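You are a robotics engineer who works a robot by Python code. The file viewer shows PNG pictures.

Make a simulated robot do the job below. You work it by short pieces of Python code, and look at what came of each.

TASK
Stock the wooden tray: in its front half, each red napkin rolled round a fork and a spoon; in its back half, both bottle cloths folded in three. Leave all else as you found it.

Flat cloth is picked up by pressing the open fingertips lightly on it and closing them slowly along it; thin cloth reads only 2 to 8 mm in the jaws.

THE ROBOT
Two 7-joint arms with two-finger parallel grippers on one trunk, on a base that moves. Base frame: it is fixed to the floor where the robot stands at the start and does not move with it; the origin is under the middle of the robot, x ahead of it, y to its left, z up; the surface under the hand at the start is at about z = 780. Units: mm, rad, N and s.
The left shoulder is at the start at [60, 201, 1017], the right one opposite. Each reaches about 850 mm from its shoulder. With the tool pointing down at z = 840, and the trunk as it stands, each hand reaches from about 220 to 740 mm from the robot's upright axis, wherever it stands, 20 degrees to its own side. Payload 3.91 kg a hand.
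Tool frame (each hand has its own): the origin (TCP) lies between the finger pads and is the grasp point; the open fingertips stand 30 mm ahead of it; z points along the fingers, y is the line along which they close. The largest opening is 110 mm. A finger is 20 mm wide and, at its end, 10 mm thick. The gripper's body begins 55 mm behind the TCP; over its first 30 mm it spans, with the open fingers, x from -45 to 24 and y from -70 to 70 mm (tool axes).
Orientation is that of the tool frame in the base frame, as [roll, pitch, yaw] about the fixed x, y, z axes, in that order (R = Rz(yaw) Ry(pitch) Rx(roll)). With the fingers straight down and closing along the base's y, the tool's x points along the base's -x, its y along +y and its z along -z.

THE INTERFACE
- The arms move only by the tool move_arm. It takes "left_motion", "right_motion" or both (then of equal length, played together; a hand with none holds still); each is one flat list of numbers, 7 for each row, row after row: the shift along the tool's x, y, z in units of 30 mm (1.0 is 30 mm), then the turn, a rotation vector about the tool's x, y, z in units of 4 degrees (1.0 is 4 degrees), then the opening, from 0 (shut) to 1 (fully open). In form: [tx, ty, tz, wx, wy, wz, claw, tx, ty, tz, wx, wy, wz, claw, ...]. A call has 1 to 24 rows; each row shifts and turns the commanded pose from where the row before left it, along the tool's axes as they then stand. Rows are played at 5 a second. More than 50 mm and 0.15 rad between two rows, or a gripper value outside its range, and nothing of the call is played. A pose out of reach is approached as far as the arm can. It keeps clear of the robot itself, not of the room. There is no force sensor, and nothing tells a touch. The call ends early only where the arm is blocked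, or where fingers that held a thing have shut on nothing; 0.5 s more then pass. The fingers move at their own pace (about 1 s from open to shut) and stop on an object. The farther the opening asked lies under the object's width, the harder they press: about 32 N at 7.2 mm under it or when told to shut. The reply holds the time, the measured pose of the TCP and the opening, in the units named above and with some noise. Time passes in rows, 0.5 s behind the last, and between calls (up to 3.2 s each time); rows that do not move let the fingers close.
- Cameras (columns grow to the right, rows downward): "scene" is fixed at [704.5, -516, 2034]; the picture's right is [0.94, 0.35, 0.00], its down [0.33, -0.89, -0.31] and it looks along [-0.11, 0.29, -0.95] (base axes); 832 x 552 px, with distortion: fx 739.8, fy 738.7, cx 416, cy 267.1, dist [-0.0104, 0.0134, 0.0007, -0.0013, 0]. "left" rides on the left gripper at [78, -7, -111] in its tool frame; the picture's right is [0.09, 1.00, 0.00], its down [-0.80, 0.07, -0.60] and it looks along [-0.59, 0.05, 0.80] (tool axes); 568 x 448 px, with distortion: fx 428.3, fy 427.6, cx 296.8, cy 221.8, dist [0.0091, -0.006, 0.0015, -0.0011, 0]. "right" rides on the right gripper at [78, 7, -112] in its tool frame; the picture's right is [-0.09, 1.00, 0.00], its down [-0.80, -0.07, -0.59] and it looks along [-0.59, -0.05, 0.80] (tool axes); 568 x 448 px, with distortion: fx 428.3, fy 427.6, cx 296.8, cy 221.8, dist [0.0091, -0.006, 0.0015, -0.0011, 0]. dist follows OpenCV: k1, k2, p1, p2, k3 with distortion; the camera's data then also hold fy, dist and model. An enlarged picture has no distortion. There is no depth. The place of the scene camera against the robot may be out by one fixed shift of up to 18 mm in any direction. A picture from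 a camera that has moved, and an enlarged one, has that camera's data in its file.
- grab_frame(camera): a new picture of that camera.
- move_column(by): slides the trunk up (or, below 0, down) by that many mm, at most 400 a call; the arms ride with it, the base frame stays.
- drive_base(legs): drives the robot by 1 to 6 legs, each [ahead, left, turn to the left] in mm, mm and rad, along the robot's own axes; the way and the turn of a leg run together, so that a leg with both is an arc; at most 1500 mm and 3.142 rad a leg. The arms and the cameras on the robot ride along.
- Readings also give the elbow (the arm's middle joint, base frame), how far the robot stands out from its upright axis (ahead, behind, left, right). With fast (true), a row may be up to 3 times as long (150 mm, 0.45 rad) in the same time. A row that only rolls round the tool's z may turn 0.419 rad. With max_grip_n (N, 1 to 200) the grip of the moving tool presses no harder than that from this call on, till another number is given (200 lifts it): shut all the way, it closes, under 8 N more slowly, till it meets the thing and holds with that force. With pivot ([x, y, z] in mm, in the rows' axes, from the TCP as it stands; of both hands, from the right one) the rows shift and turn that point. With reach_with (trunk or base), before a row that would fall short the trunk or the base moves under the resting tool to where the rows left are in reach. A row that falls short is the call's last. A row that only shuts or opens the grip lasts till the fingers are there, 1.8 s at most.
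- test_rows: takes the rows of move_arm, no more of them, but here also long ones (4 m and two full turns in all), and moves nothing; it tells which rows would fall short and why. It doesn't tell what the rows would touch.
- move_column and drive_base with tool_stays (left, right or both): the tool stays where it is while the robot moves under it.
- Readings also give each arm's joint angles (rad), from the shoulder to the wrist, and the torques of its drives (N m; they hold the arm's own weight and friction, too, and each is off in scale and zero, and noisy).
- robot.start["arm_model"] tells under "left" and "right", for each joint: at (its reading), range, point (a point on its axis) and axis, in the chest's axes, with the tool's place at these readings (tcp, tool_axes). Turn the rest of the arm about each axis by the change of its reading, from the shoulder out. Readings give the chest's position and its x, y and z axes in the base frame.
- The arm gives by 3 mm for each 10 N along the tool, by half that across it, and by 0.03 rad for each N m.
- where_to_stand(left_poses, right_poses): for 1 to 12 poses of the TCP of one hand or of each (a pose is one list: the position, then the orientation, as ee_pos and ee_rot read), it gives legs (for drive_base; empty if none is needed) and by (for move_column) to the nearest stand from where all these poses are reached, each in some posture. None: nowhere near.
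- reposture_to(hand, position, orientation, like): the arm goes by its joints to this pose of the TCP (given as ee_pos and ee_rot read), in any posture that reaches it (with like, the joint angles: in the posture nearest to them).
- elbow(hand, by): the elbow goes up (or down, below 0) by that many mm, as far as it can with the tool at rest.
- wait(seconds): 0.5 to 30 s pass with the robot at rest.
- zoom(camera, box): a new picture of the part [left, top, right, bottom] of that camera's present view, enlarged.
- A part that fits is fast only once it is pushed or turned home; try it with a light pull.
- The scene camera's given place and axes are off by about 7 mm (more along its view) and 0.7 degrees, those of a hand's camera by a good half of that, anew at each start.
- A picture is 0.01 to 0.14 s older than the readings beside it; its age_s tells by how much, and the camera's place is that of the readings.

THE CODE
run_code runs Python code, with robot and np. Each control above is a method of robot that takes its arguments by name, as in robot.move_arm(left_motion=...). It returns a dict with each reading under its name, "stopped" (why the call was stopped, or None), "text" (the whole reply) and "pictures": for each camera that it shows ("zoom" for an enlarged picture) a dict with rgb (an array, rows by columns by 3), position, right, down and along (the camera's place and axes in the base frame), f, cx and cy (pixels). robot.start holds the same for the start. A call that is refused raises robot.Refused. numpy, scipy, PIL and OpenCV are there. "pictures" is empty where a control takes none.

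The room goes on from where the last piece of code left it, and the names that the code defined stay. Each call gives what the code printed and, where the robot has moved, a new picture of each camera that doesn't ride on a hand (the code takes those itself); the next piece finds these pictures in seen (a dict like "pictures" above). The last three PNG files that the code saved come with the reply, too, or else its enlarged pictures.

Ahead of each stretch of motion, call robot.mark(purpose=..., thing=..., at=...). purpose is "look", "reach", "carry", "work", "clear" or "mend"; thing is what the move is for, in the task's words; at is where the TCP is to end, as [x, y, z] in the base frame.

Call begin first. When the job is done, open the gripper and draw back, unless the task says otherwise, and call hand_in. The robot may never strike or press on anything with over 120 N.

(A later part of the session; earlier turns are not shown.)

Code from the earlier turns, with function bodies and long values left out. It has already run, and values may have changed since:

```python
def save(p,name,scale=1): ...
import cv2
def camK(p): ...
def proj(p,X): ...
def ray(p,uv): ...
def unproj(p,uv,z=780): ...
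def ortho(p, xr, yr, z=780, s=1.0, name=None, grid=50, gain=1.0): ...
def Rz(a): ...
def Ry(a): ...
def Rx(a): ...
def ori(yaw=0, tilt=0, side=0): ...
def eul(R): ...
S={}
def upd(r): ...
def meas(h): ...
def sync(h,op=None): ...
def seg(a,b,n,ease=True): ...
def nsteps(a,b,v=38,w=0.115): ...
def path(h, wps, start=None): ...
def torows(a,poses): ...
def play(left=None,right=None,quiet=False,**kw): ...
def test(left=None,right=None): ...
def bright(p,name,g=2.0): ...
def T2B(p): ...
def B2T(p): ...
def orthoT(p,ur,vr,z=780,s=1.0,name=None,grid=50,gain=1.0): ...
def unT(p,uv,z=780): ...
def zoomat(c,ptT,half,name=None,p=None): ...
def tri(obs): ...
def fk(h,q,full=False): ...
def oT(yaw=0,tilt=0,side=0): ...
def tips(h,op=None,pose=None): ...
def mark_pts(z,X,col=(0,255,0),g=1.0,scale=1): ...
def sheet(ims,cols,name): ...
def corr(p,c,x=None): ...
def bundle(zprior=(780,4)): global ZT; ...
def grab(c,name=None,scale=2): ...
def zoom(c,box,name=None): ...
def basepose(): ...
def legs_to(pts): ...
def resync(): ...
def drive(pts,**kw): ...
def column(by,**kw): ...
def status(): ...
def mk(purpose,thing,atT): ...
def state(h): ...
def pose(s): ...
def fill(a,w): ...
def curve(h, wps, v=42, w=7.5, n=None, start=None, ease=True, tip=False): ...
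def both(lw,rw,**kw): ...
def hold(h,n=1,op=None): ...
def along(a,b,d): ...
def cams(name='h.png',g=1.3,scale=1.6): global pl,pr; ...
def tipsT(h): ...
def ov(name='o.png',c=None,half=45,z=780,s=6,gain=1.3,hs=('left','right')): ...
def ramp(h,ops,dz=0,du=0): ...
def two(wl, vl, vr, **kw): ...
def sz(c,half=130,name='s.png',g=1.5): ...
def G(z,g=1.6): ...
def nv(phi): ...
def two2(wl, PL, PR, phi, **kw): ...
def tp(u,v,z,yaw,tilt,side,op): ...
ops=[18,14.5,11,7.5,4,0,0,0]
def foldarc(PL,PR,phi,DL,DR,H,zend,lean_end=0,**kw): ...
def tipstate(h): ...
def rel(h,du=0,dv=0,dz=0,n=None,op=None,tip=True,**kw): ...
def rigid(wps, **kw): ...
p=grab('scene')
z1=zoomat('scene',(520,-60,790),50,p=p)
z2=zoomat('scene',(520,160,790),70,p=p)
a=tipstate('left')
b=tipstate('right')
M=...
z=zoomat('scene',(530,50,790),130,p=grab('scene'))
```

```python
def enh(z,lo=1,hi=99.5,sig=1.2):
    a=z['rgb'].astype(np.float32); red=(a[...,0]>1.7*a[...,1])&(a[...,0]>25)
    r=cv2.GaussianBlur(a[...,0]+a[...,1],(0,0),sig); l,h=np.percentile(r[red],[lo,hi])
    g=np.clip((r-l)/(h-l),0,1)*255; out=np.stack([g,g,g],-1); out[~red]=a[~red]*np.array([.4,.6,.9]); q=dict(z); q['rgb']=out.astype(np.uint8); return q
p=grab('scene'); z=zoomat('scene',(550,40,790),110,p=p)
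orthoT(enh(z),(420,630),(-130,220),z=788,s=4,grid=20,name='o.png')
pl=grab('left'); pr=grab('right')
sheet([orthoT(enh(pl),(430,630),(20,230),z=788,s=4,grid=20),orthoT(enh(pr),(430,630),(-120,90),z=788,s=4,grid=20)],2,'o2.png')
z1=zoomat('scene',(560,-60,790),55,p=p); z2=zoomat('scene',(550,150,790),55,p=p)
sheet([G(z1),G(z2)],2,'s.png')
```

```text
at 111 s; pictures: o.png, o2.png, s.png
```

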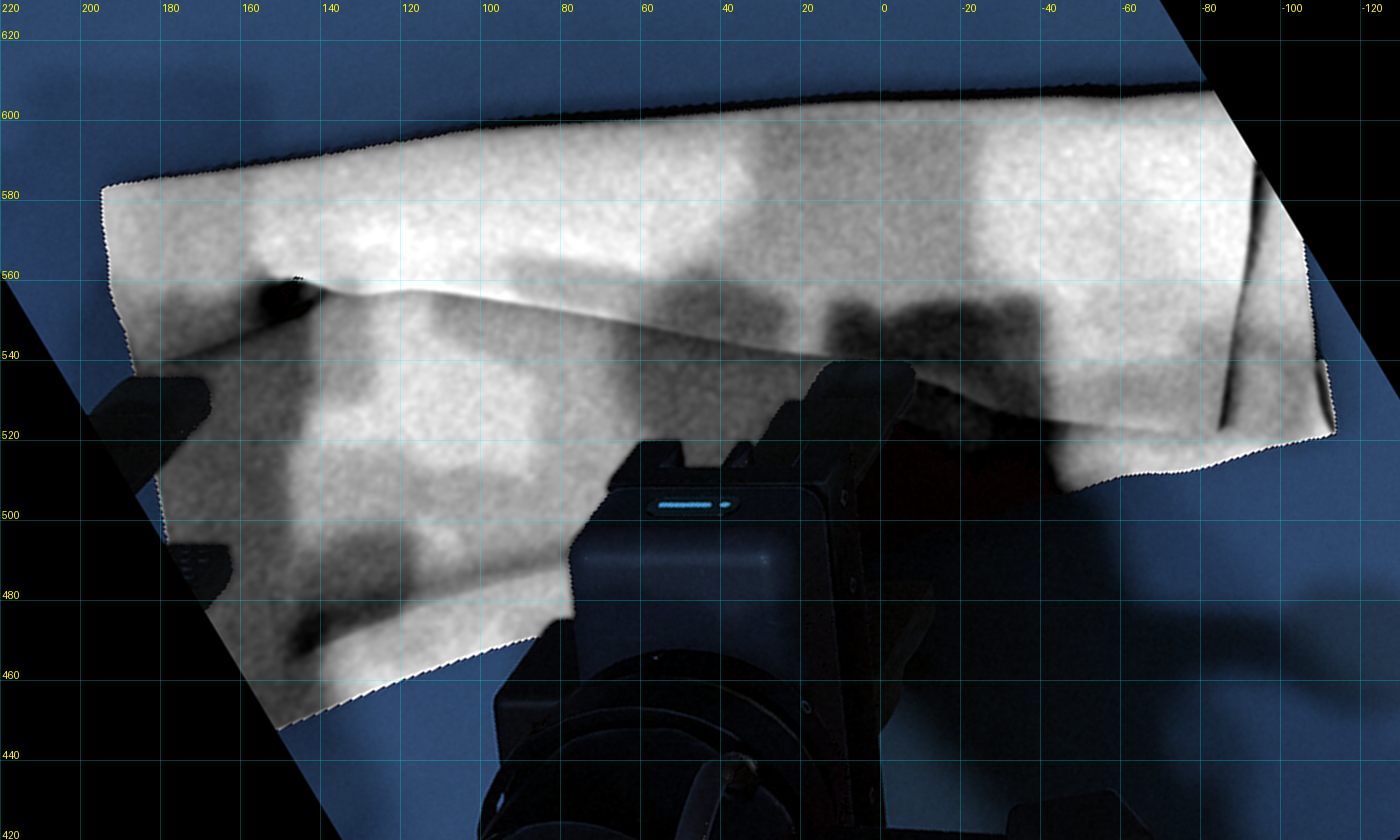

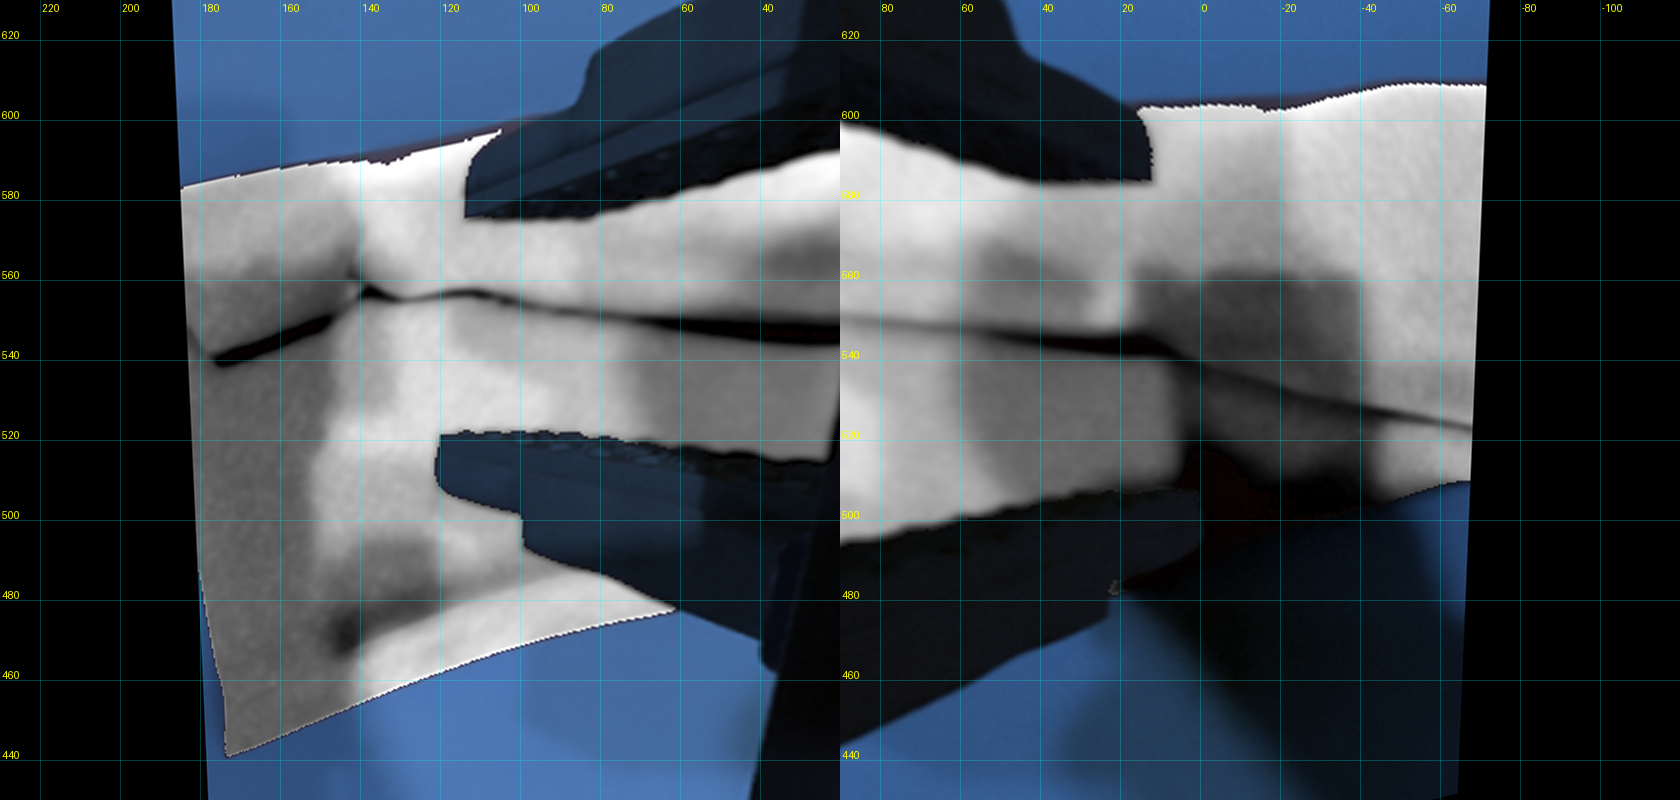

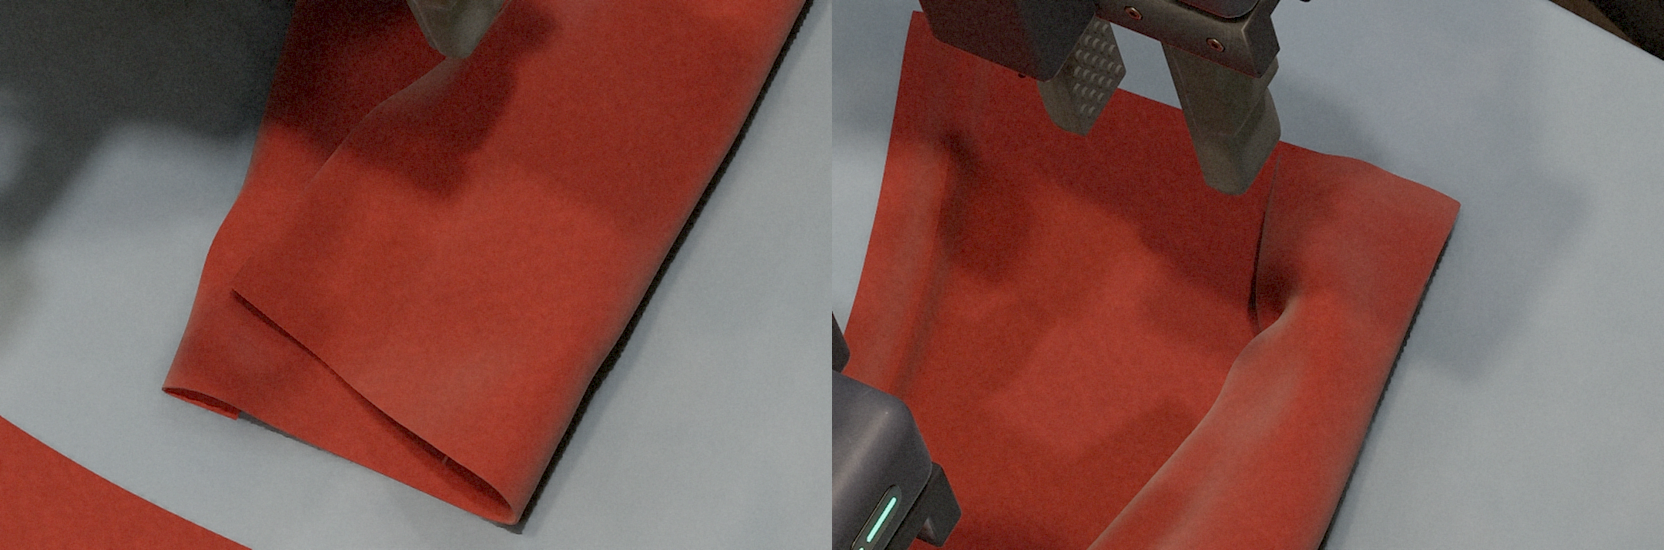

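```python
def pinslide(h,c0,ph,op0,op1,ztip=781.4,lean0=7,lean1=3.5,N=9,pre=None):
    n=nv(ph); sg=1 if h=='left' else -1; yaw=ph-90*sg
    rows=curve(h,(pre or [])+[(*c0,800,yaw,0,sg*lean0,op0),(*c0,ztip,yaw,0,sg*lean0,op0)],tip=True,v=20)
    for i in range(1,N+2):
        k=min(i,N)/N; j=(i-1)/N
        rows.append(tp(*(c0+n*(op1-op0)/2*j),ztip+1.0*j,yaw,0,sg*(lean0+(lean1-lean0)*j),op0+(op1-op0)*k))
    return rows
c0=np.array([512.,-17.]); mk('mend','left red napkin',(535,-14,812))
Rr=pinslide('right',c0,8,6,56,ztip=781.6)
L=curve('left',[(480,175,850,-80,0,0,22)],tip=True,n=6)
play(left=L,right=Rr); cams()
p=grab('scene'); z=zoomat('scene',(550,40,790),130,p=p); orthoT(z,(420,670),(-140,220),z=788,s=3.6,grid=20,gain=1.6,name='o.png')
```

```text
left T [479.6 176.3 879.2] err [-0.4  1.3 -0.8] rot err [0.2 0.1 0.1] open 21.9 q [-0.93, 1.12, -1.29, 1.72, -2.32, -1.06, 1.22]
right T [535.  -13.5 813.3] err [0.1 0.2 0.8] rot err [ 0.2  0.2 -0.2] open 55.4 q [-0.3, 1.0, 0.04, 1.43, -0.52, 0.84, -1.01]
at 116 s; pictures: scene, h.png, o.png
```

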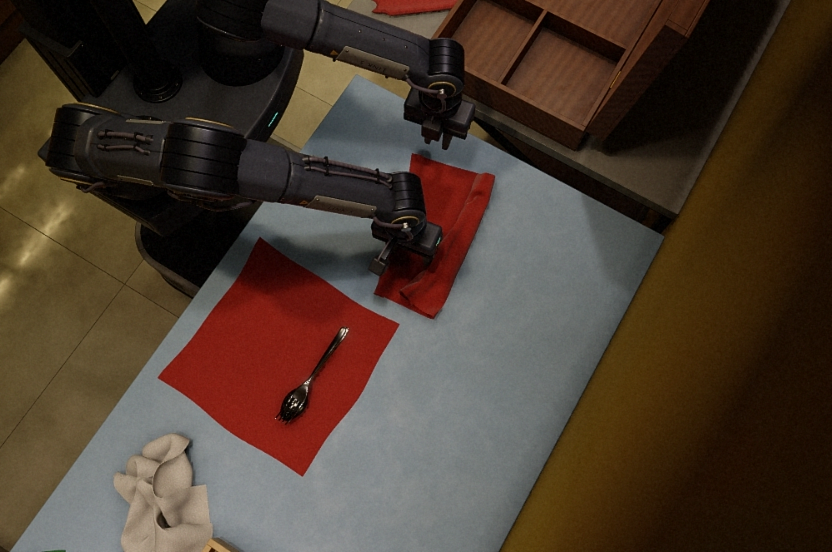

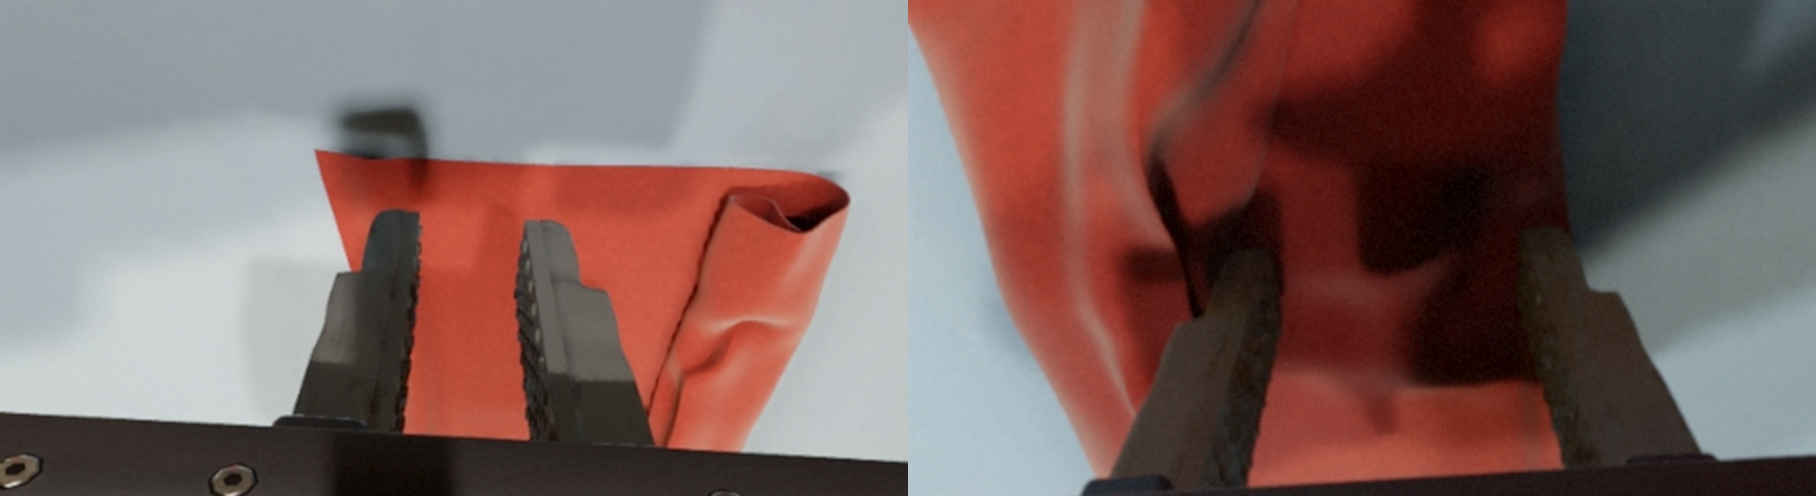

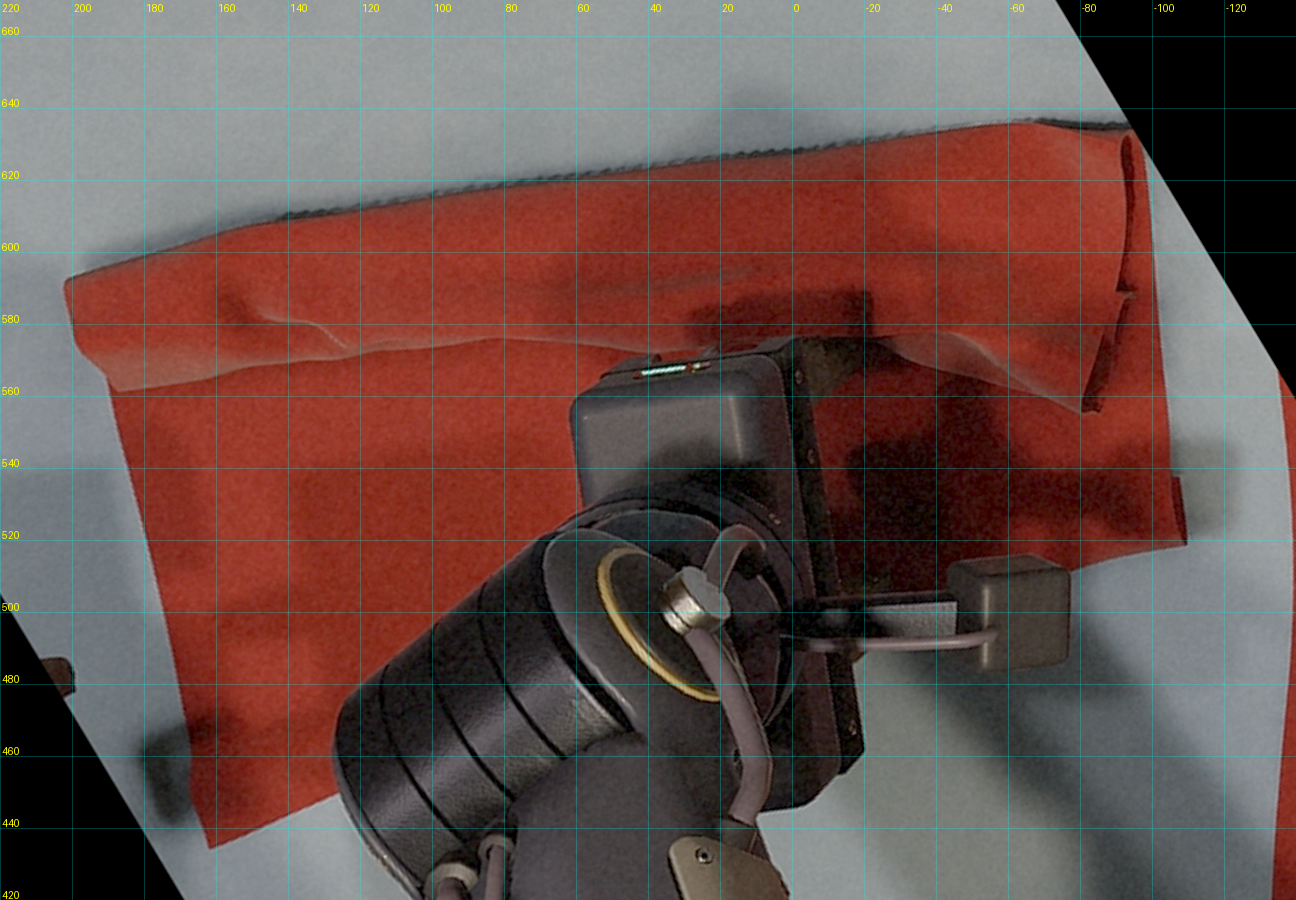

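```python
PL=np.array([465,131.5]); PR=np.array([522.5,-51.])
mk('reach','left red napkin',(*PR,810))
b=tipstate('right')
M=both([(*PL,802,19-90,0,0,22)],[(b[0]-4,b[1]-3,806,None,None,-2,45),(*PR,803,14+90,0,0,22)],tip=True,v=16)
play(**M); cams(); ov(half=55,s=5)
```

```text
left T [465.1 132.3 831. ] err [ 0.1  0.8 -1. ] rot err [ 0.1  0.4 -0.2] open 21.9 q [-0.98, 1.24, -1.22, 1.76, -2.19, -0.98, 1.4]
right T [522.1 -50.8 832.4] err [-0.4  0.2 -0.6] rot err [-0.2  0.2  0.1] open 21.7 q [-0.23, 0.92, 0.08, 1.48, -0.52, 0.92, -1.18]
at 117 s; pictures: scene, h.png, o.png
```

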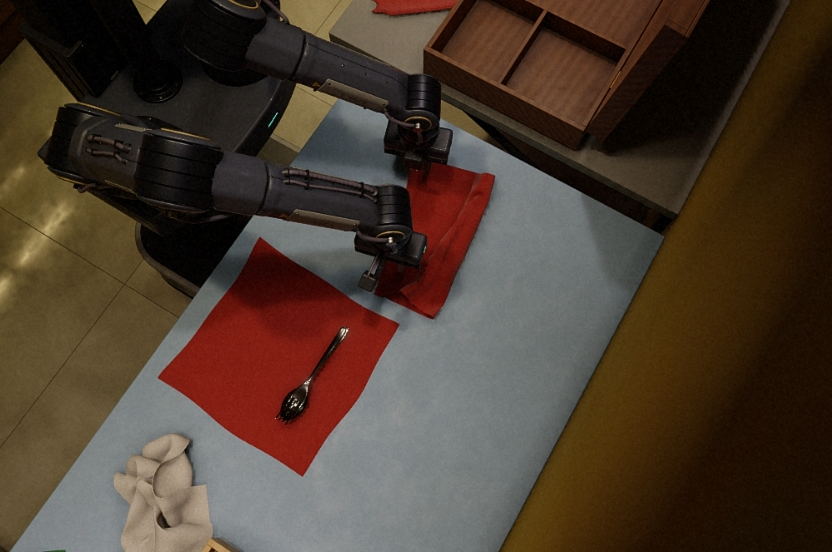

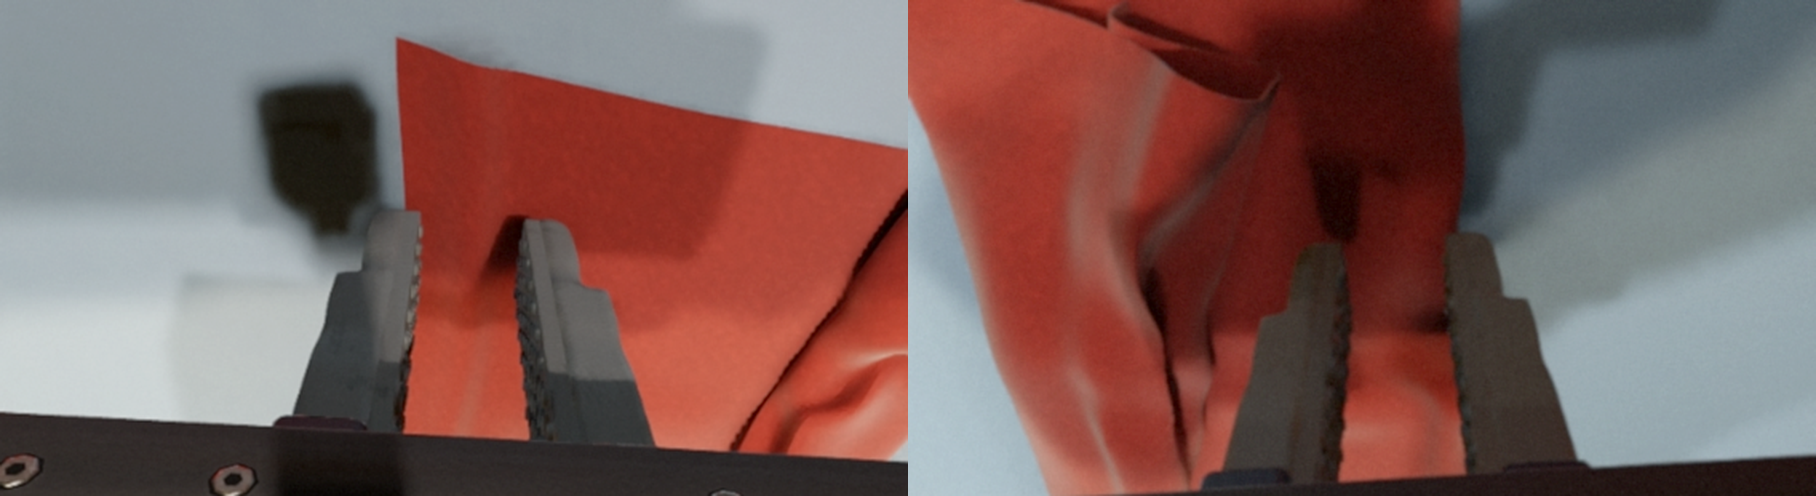

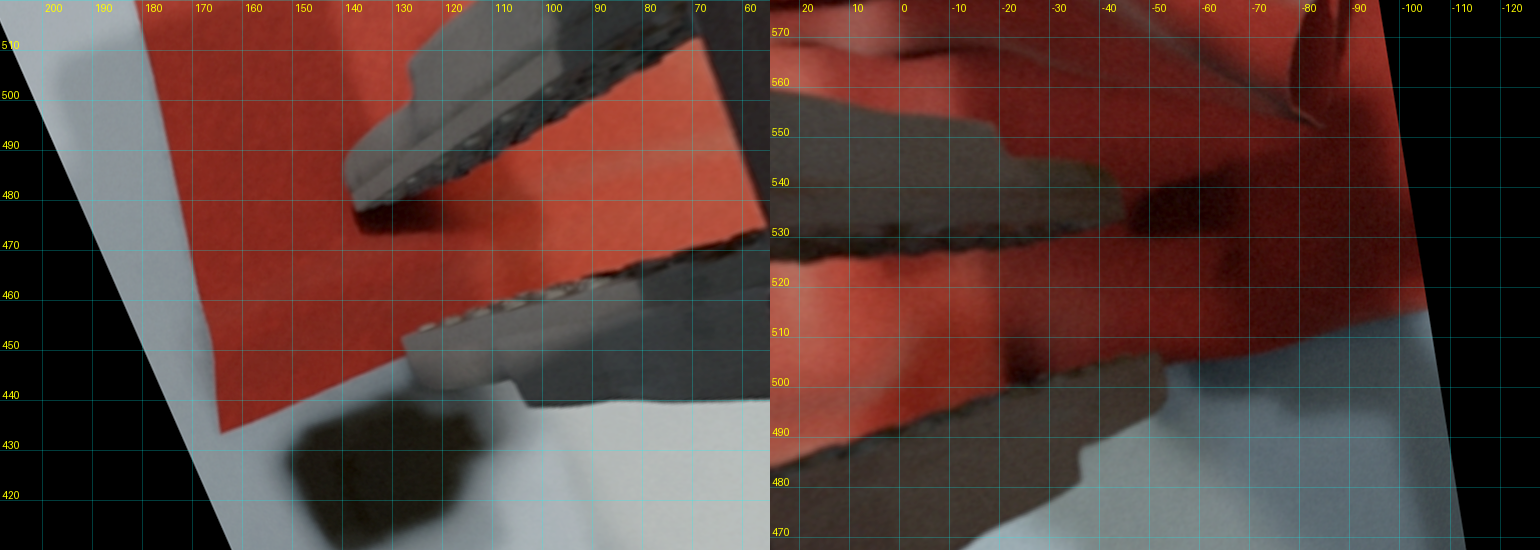

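```python
play(**both([(*PL,779.8)],[(*PR,780.3)],tip=True,n=4),quiet=True)
play(left=ramp('left',ops),right=ramp('right',ops),max_grip_n=200); cams('h0.png')
ok=S['left_gripper_width']>0.6 and S['right_gripper_width']>0.6
p=grab('scene'); z=zoomat('scene',(550,40,790),130,p=p); orthoT(z,(420,670),(-140,220),z=788,s=3.6,grid=20,gain=1.6,name='o.png')
```

```text
left T [465.6 132.5 811.2] err [0.6 1.  1.4] rot err [-0.1 -0.  -0. ] open 1.8 q [-0.96, 1.26, -1.18, 1.77, -2.15, -0.94, 1.37]
right T [522.4 -51.2 811.3] err [-0.1 -0.2  1. ] rot err [ 0.3 -0.1 -0. ] open 1.5 q [-0.22, 0.96, 0.07, 1.49, -0.53, 0.86, -1.17]
at 123 s; pictures: scene, h0.png, o.png
```

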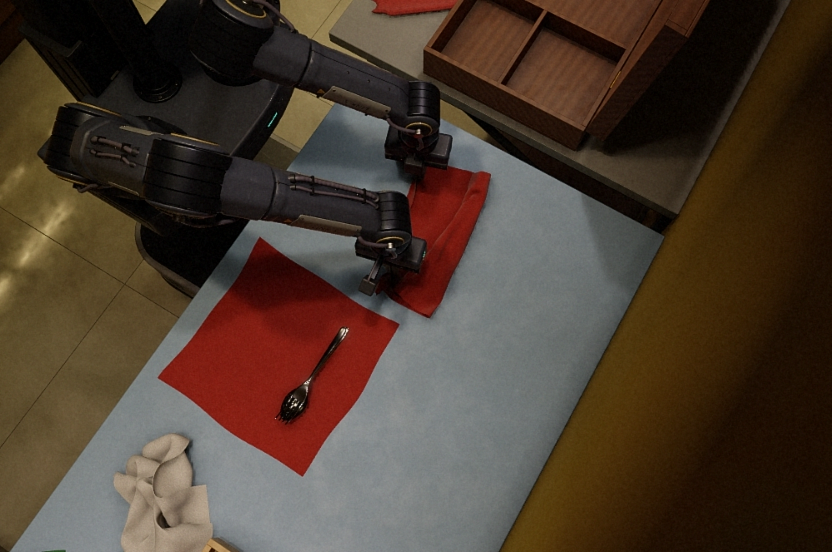

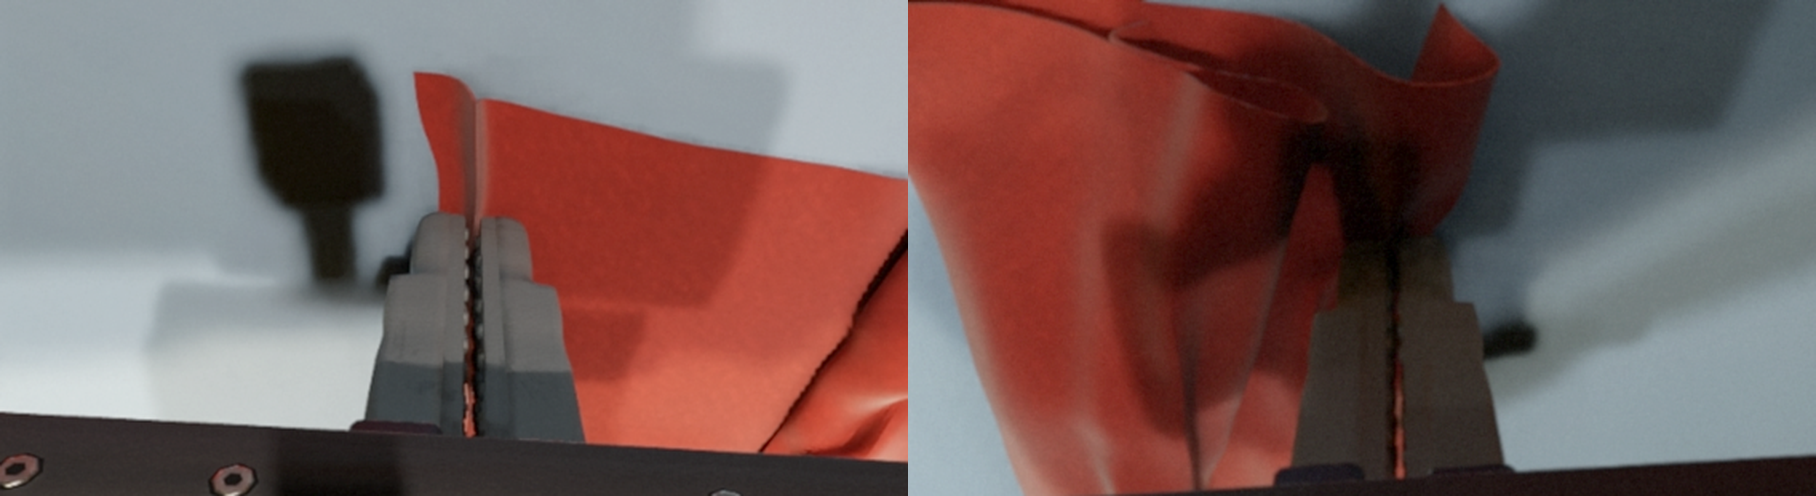

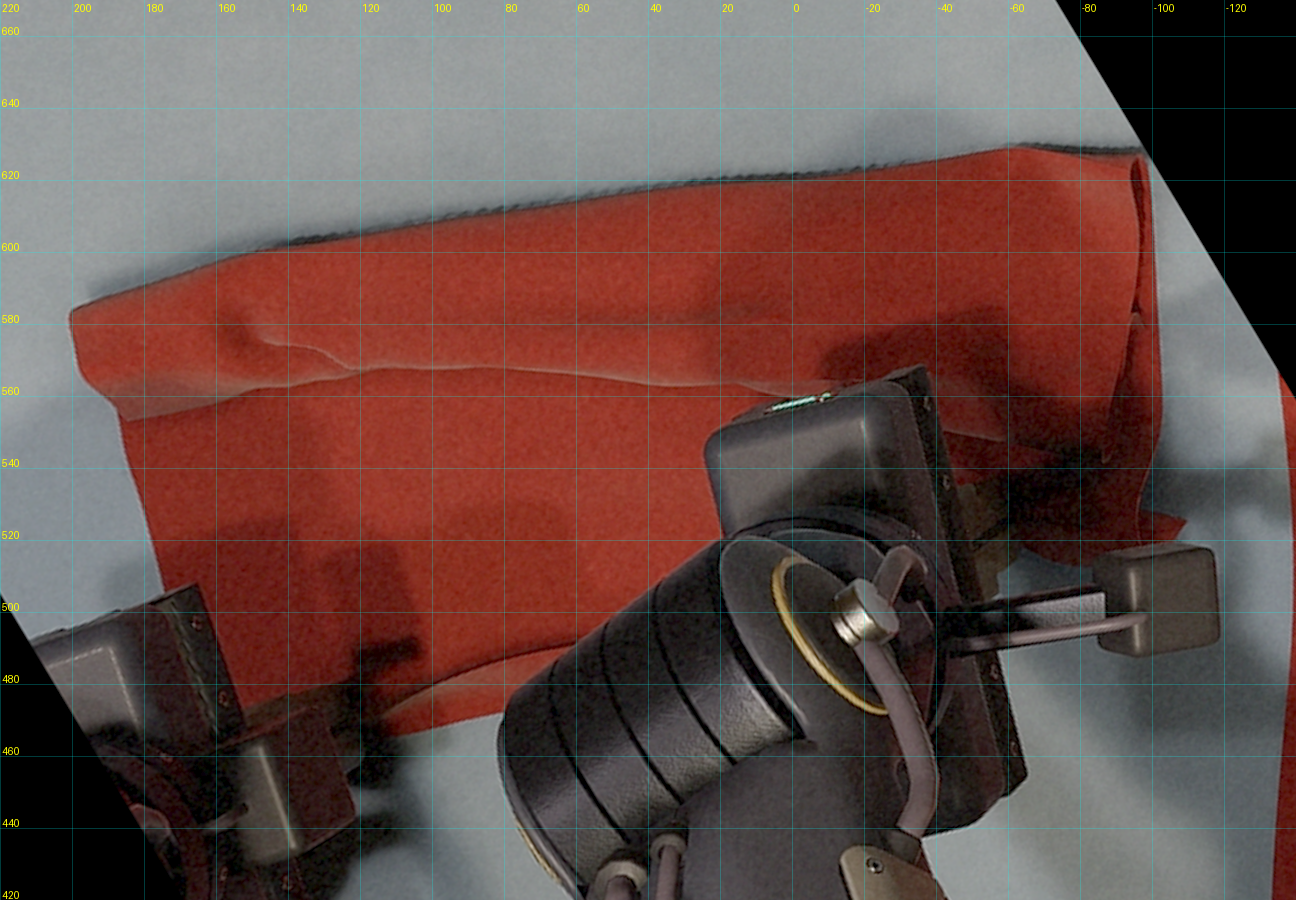

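```python
mk('work','left red napkin',(606,-48,842))
L=[(480,133,825,-74,0,0),(520,135,858,-81,0,0),(575,137,866,-91,0,-3),(625,138,835,-99,0,-7),(650,138,797,-103,0,-10)]
Rr=[(527,-51,800,101,0,0),(541,-50,818,95,0,3),(565,-49,828,87,0,8),(590,-48,823,81,0,12),(603,-47,813,78,0,15)]
M=both(L,Rr,tip=True,v=22); print(len(M['left']),test(**M)); play(**M); cams()
p=grab('scene'); z=zoomat('scene',(590,40,790),130,p=p); orthoT(z,(480,730),(-140,220),z=795,s=3.6,grid=20,gain=1.6,name='o.png')
```

```text
14 every row is in reach
left T [654.7 138.3 825.4] err [-0.4  1.4 -1.1] rot err [0.  0.  0.1] open 1.8 q [-0.34, 1.5, -1.13, 0.47, -2.39, -1.59, 1.32]
right T [610.7 -49.  841.4] err [ 0.2 -0.3 -0.6] rot err [ 0.1 -0.   0.1] open 1.4 q [-0.18, 1.28, 0.07, 0.68, -0.29, 1.51, -1.04]
at 127 s; pictures: scene, h.png, o.png
```

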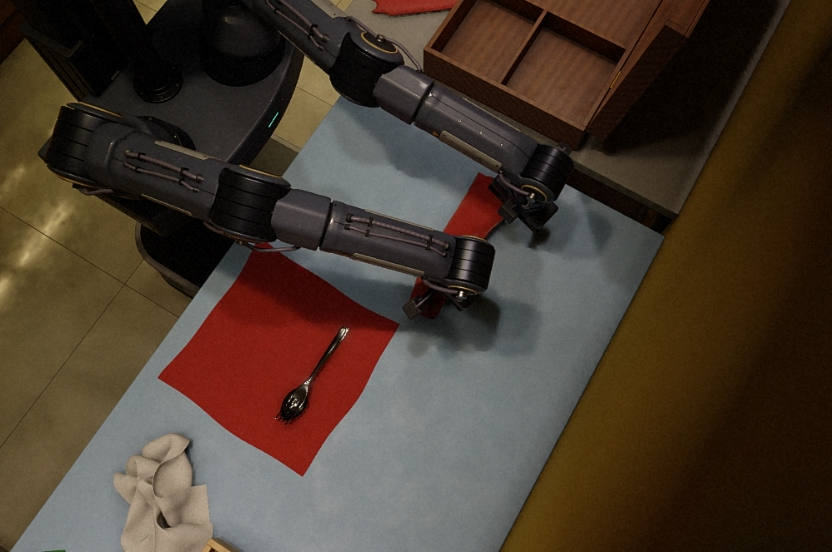

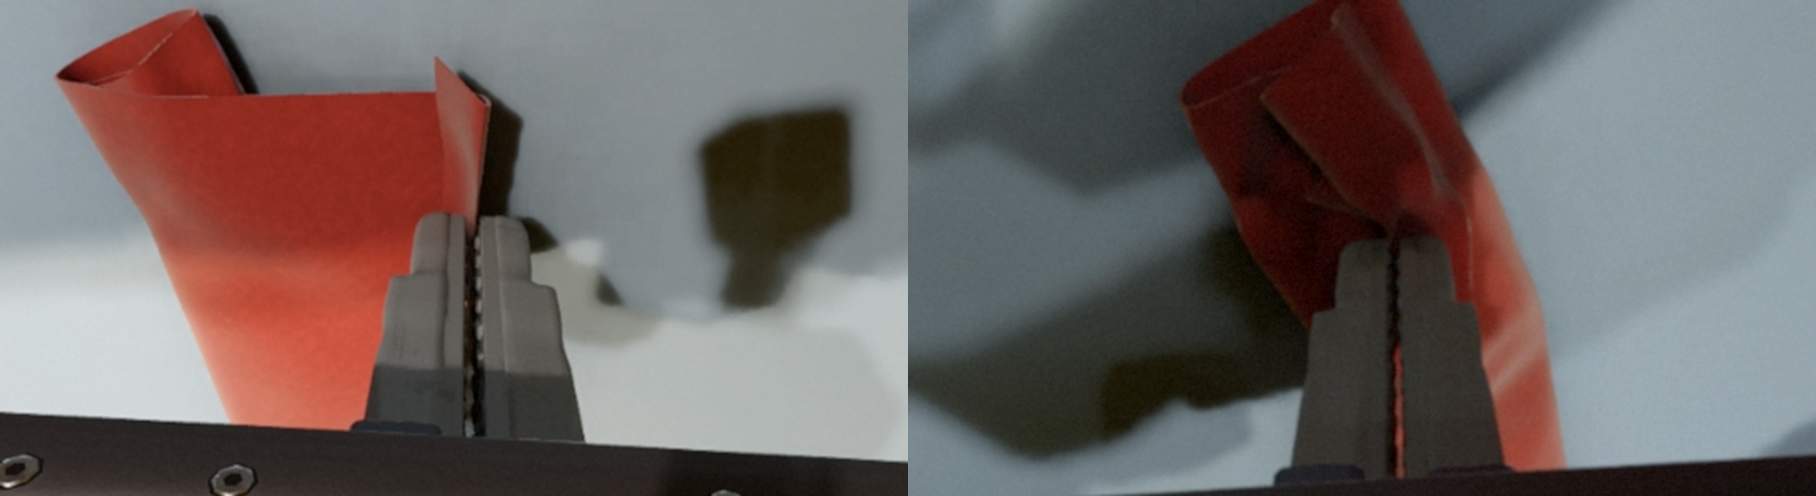

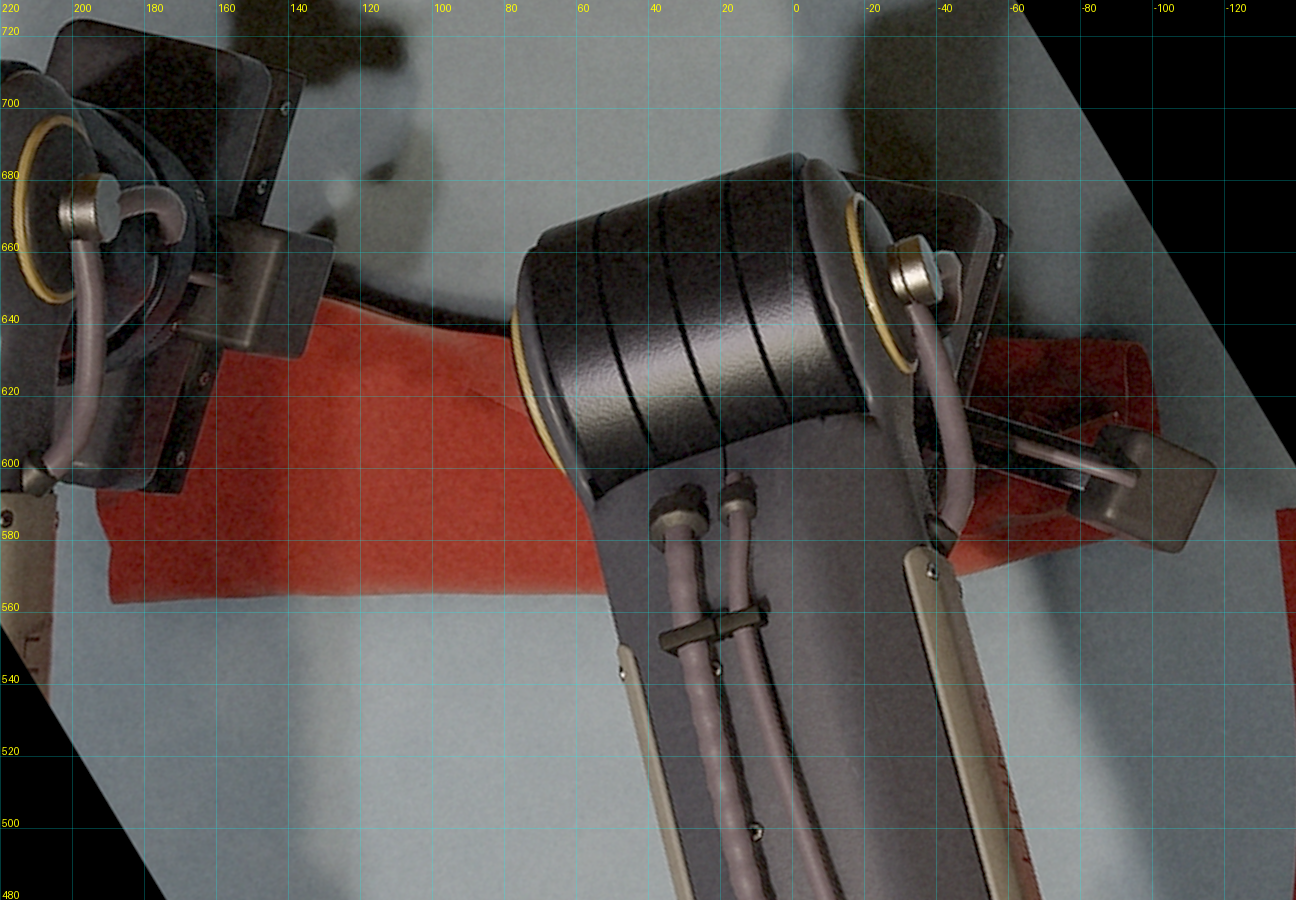

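```python
mk('clear','left red napkin',(540,-130,900))
play(left=hold('left',1,22),right=hold('right',1,22),quiet=True)
a=tipstate('left'); b=tipstate('right')
M=both([(a[0]+2,a[1],822,None,None,-7),(590,135,870,-94,0,0),(540,120,880,-90,0,0)],[(b[0]+10,b[1],836,None,None,12),(590,-90,875,86,0,3),(540,-150,880,90,0,0)],tip=True,v=22)
play(**M); cams()
p=grab('scene'); z=zoomat('scene',(600,40,790),130,p=p); orthoT(z,(500,730),(-140,220),z=790,s=3.6,grid=20,gain=1.6,name='o.png')
z1=zoomat('scene',(600,-50,790),55,p=p); z2=zoomat('scene',(600,150,790),55,p=p)
sheet([G(z1),G(z2)],2,'s.png')
```

```text
left T [539.6 120.7 909.2] err [-0.4  0.7 -0.8] rot err [ 0.1 -0.1  0.2] open 21.8 q [-0.89, 1.17, -1.24, 1.4, -2.37, -1.22, 1.28]
right T [ 539.6 -149.7  908.9] err [-0.4  0.3 -1.1] rot err [ 0.1 -0.1  0.1] open 22.4 q [-0.1, 0.72, 0.05, 1.44, -0.44, 1.07, -1.2]
at 130 s; pictures: scene, h.png, o.png, s.png
```

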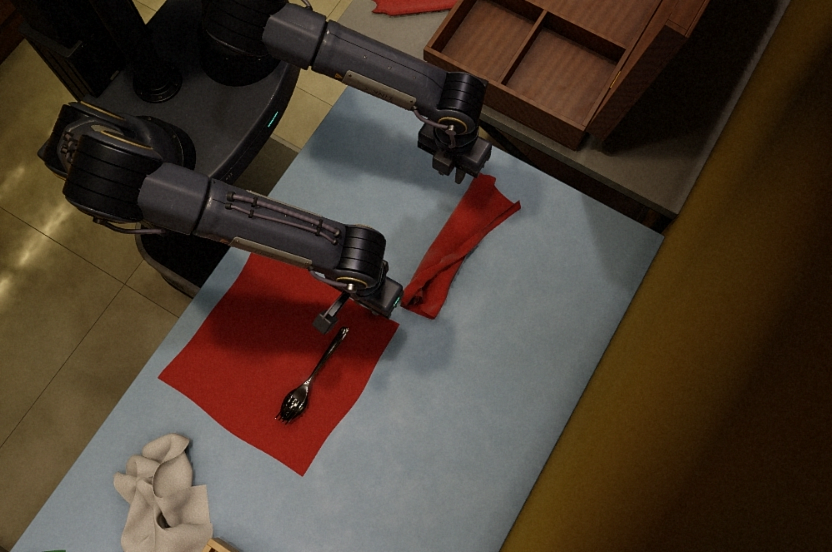

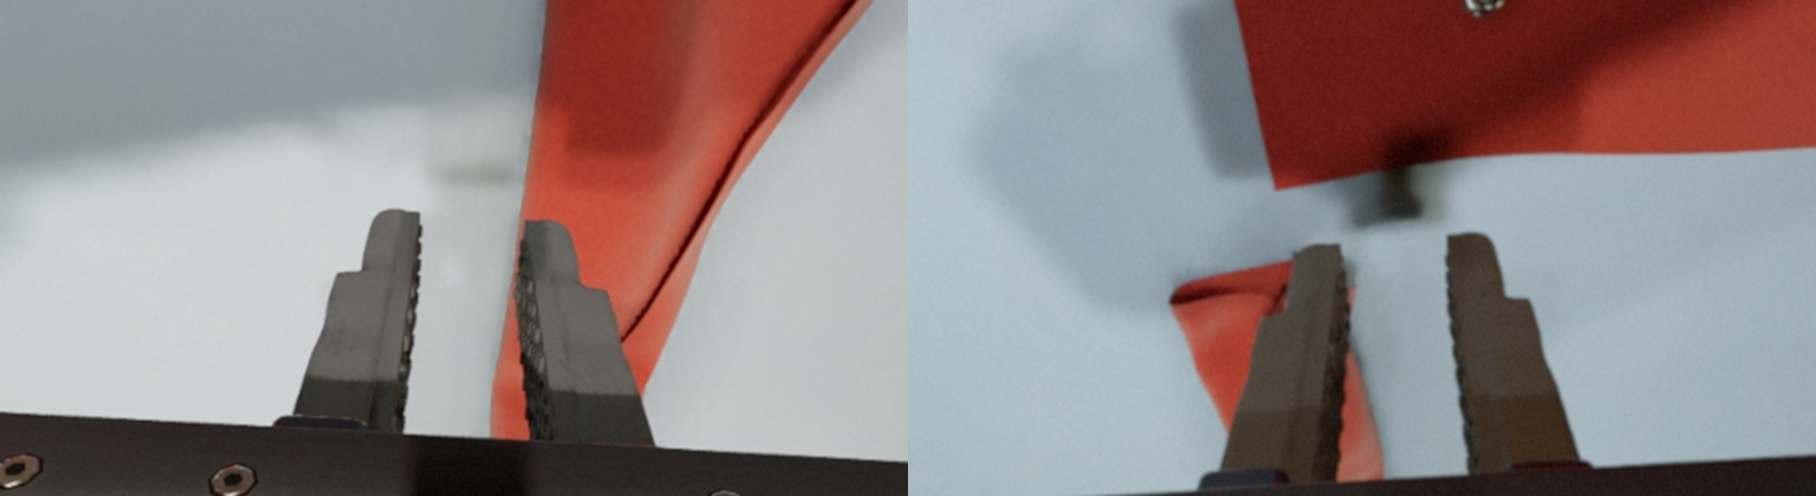

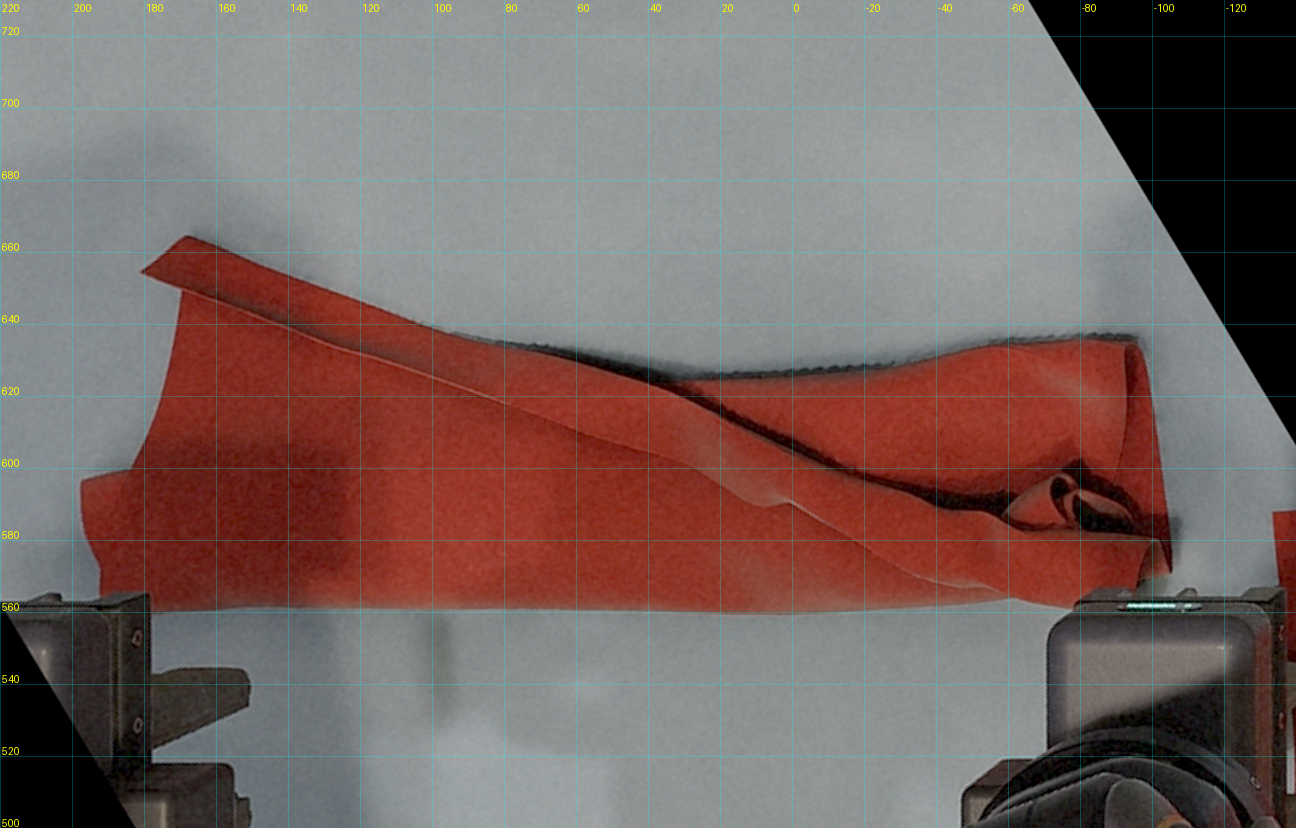

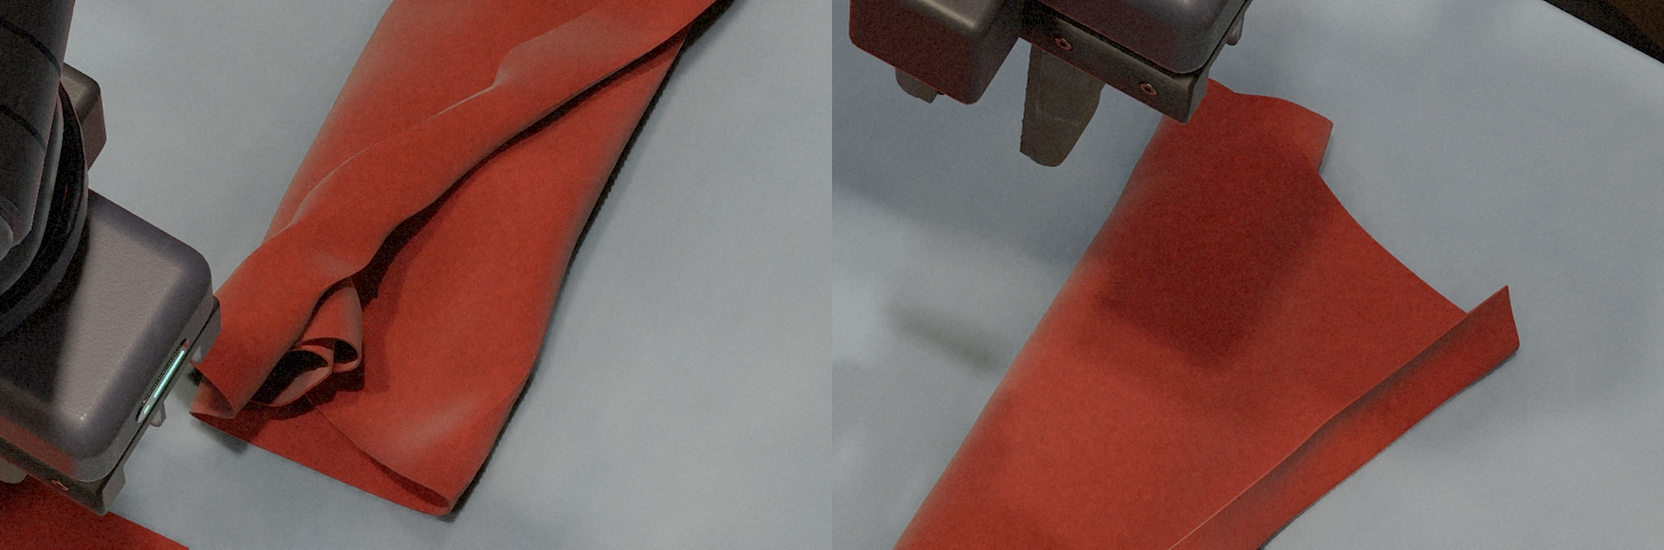

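```python
mk('reach','fork and spoon',(509,-290,811))
r=drive([(0,-280,0)]); status()
play(left=curve('left',[(512,-280,862,-90,0,0,32),(509,-290,840,-90,0,0,32)],v=30))
cams(); ov(half=60,s=5,z=790,hs=('left',))
```

```text
base [  -1.7 -281.4    0.6] None [600.0, 290.0, 300.0, 340.0]
left T [ 538.  -171.1  909. ] err [0. 0. 0.] rot err [0. 0. 0.] open 21.8 q [-0.89, 1.17, -1.24, 1.4, -2.37, -1.22, 1.28]
right T [ 539.7 -441.9  909.3] err [0. 0. 0.] rot err [0. 0. 0.] open 22.4 q [-0.11, 0.72, 0.05, 1.44, -0.44, 1.07, -1.2]
left T [ 508.7 -290.3  840.1] err [-0.3 -0.3  0.1] rot err [ 0.1 -0.1  0.1] open 31.8 q [-1.04, 1.36, -1.13, 1.4, -2.25, -1.12, 1.47]
right T [ 539.3 -442.9  909.3] err [-0.3 -1.   0. ] rot err [ 0.1  0.  -0. ] open 22.4 q [-0.11, 0.72, 0.05, 1.44, -0.44, 1.07, -1.2]
at 134 s; pictures: scene, h.png, o.png
```

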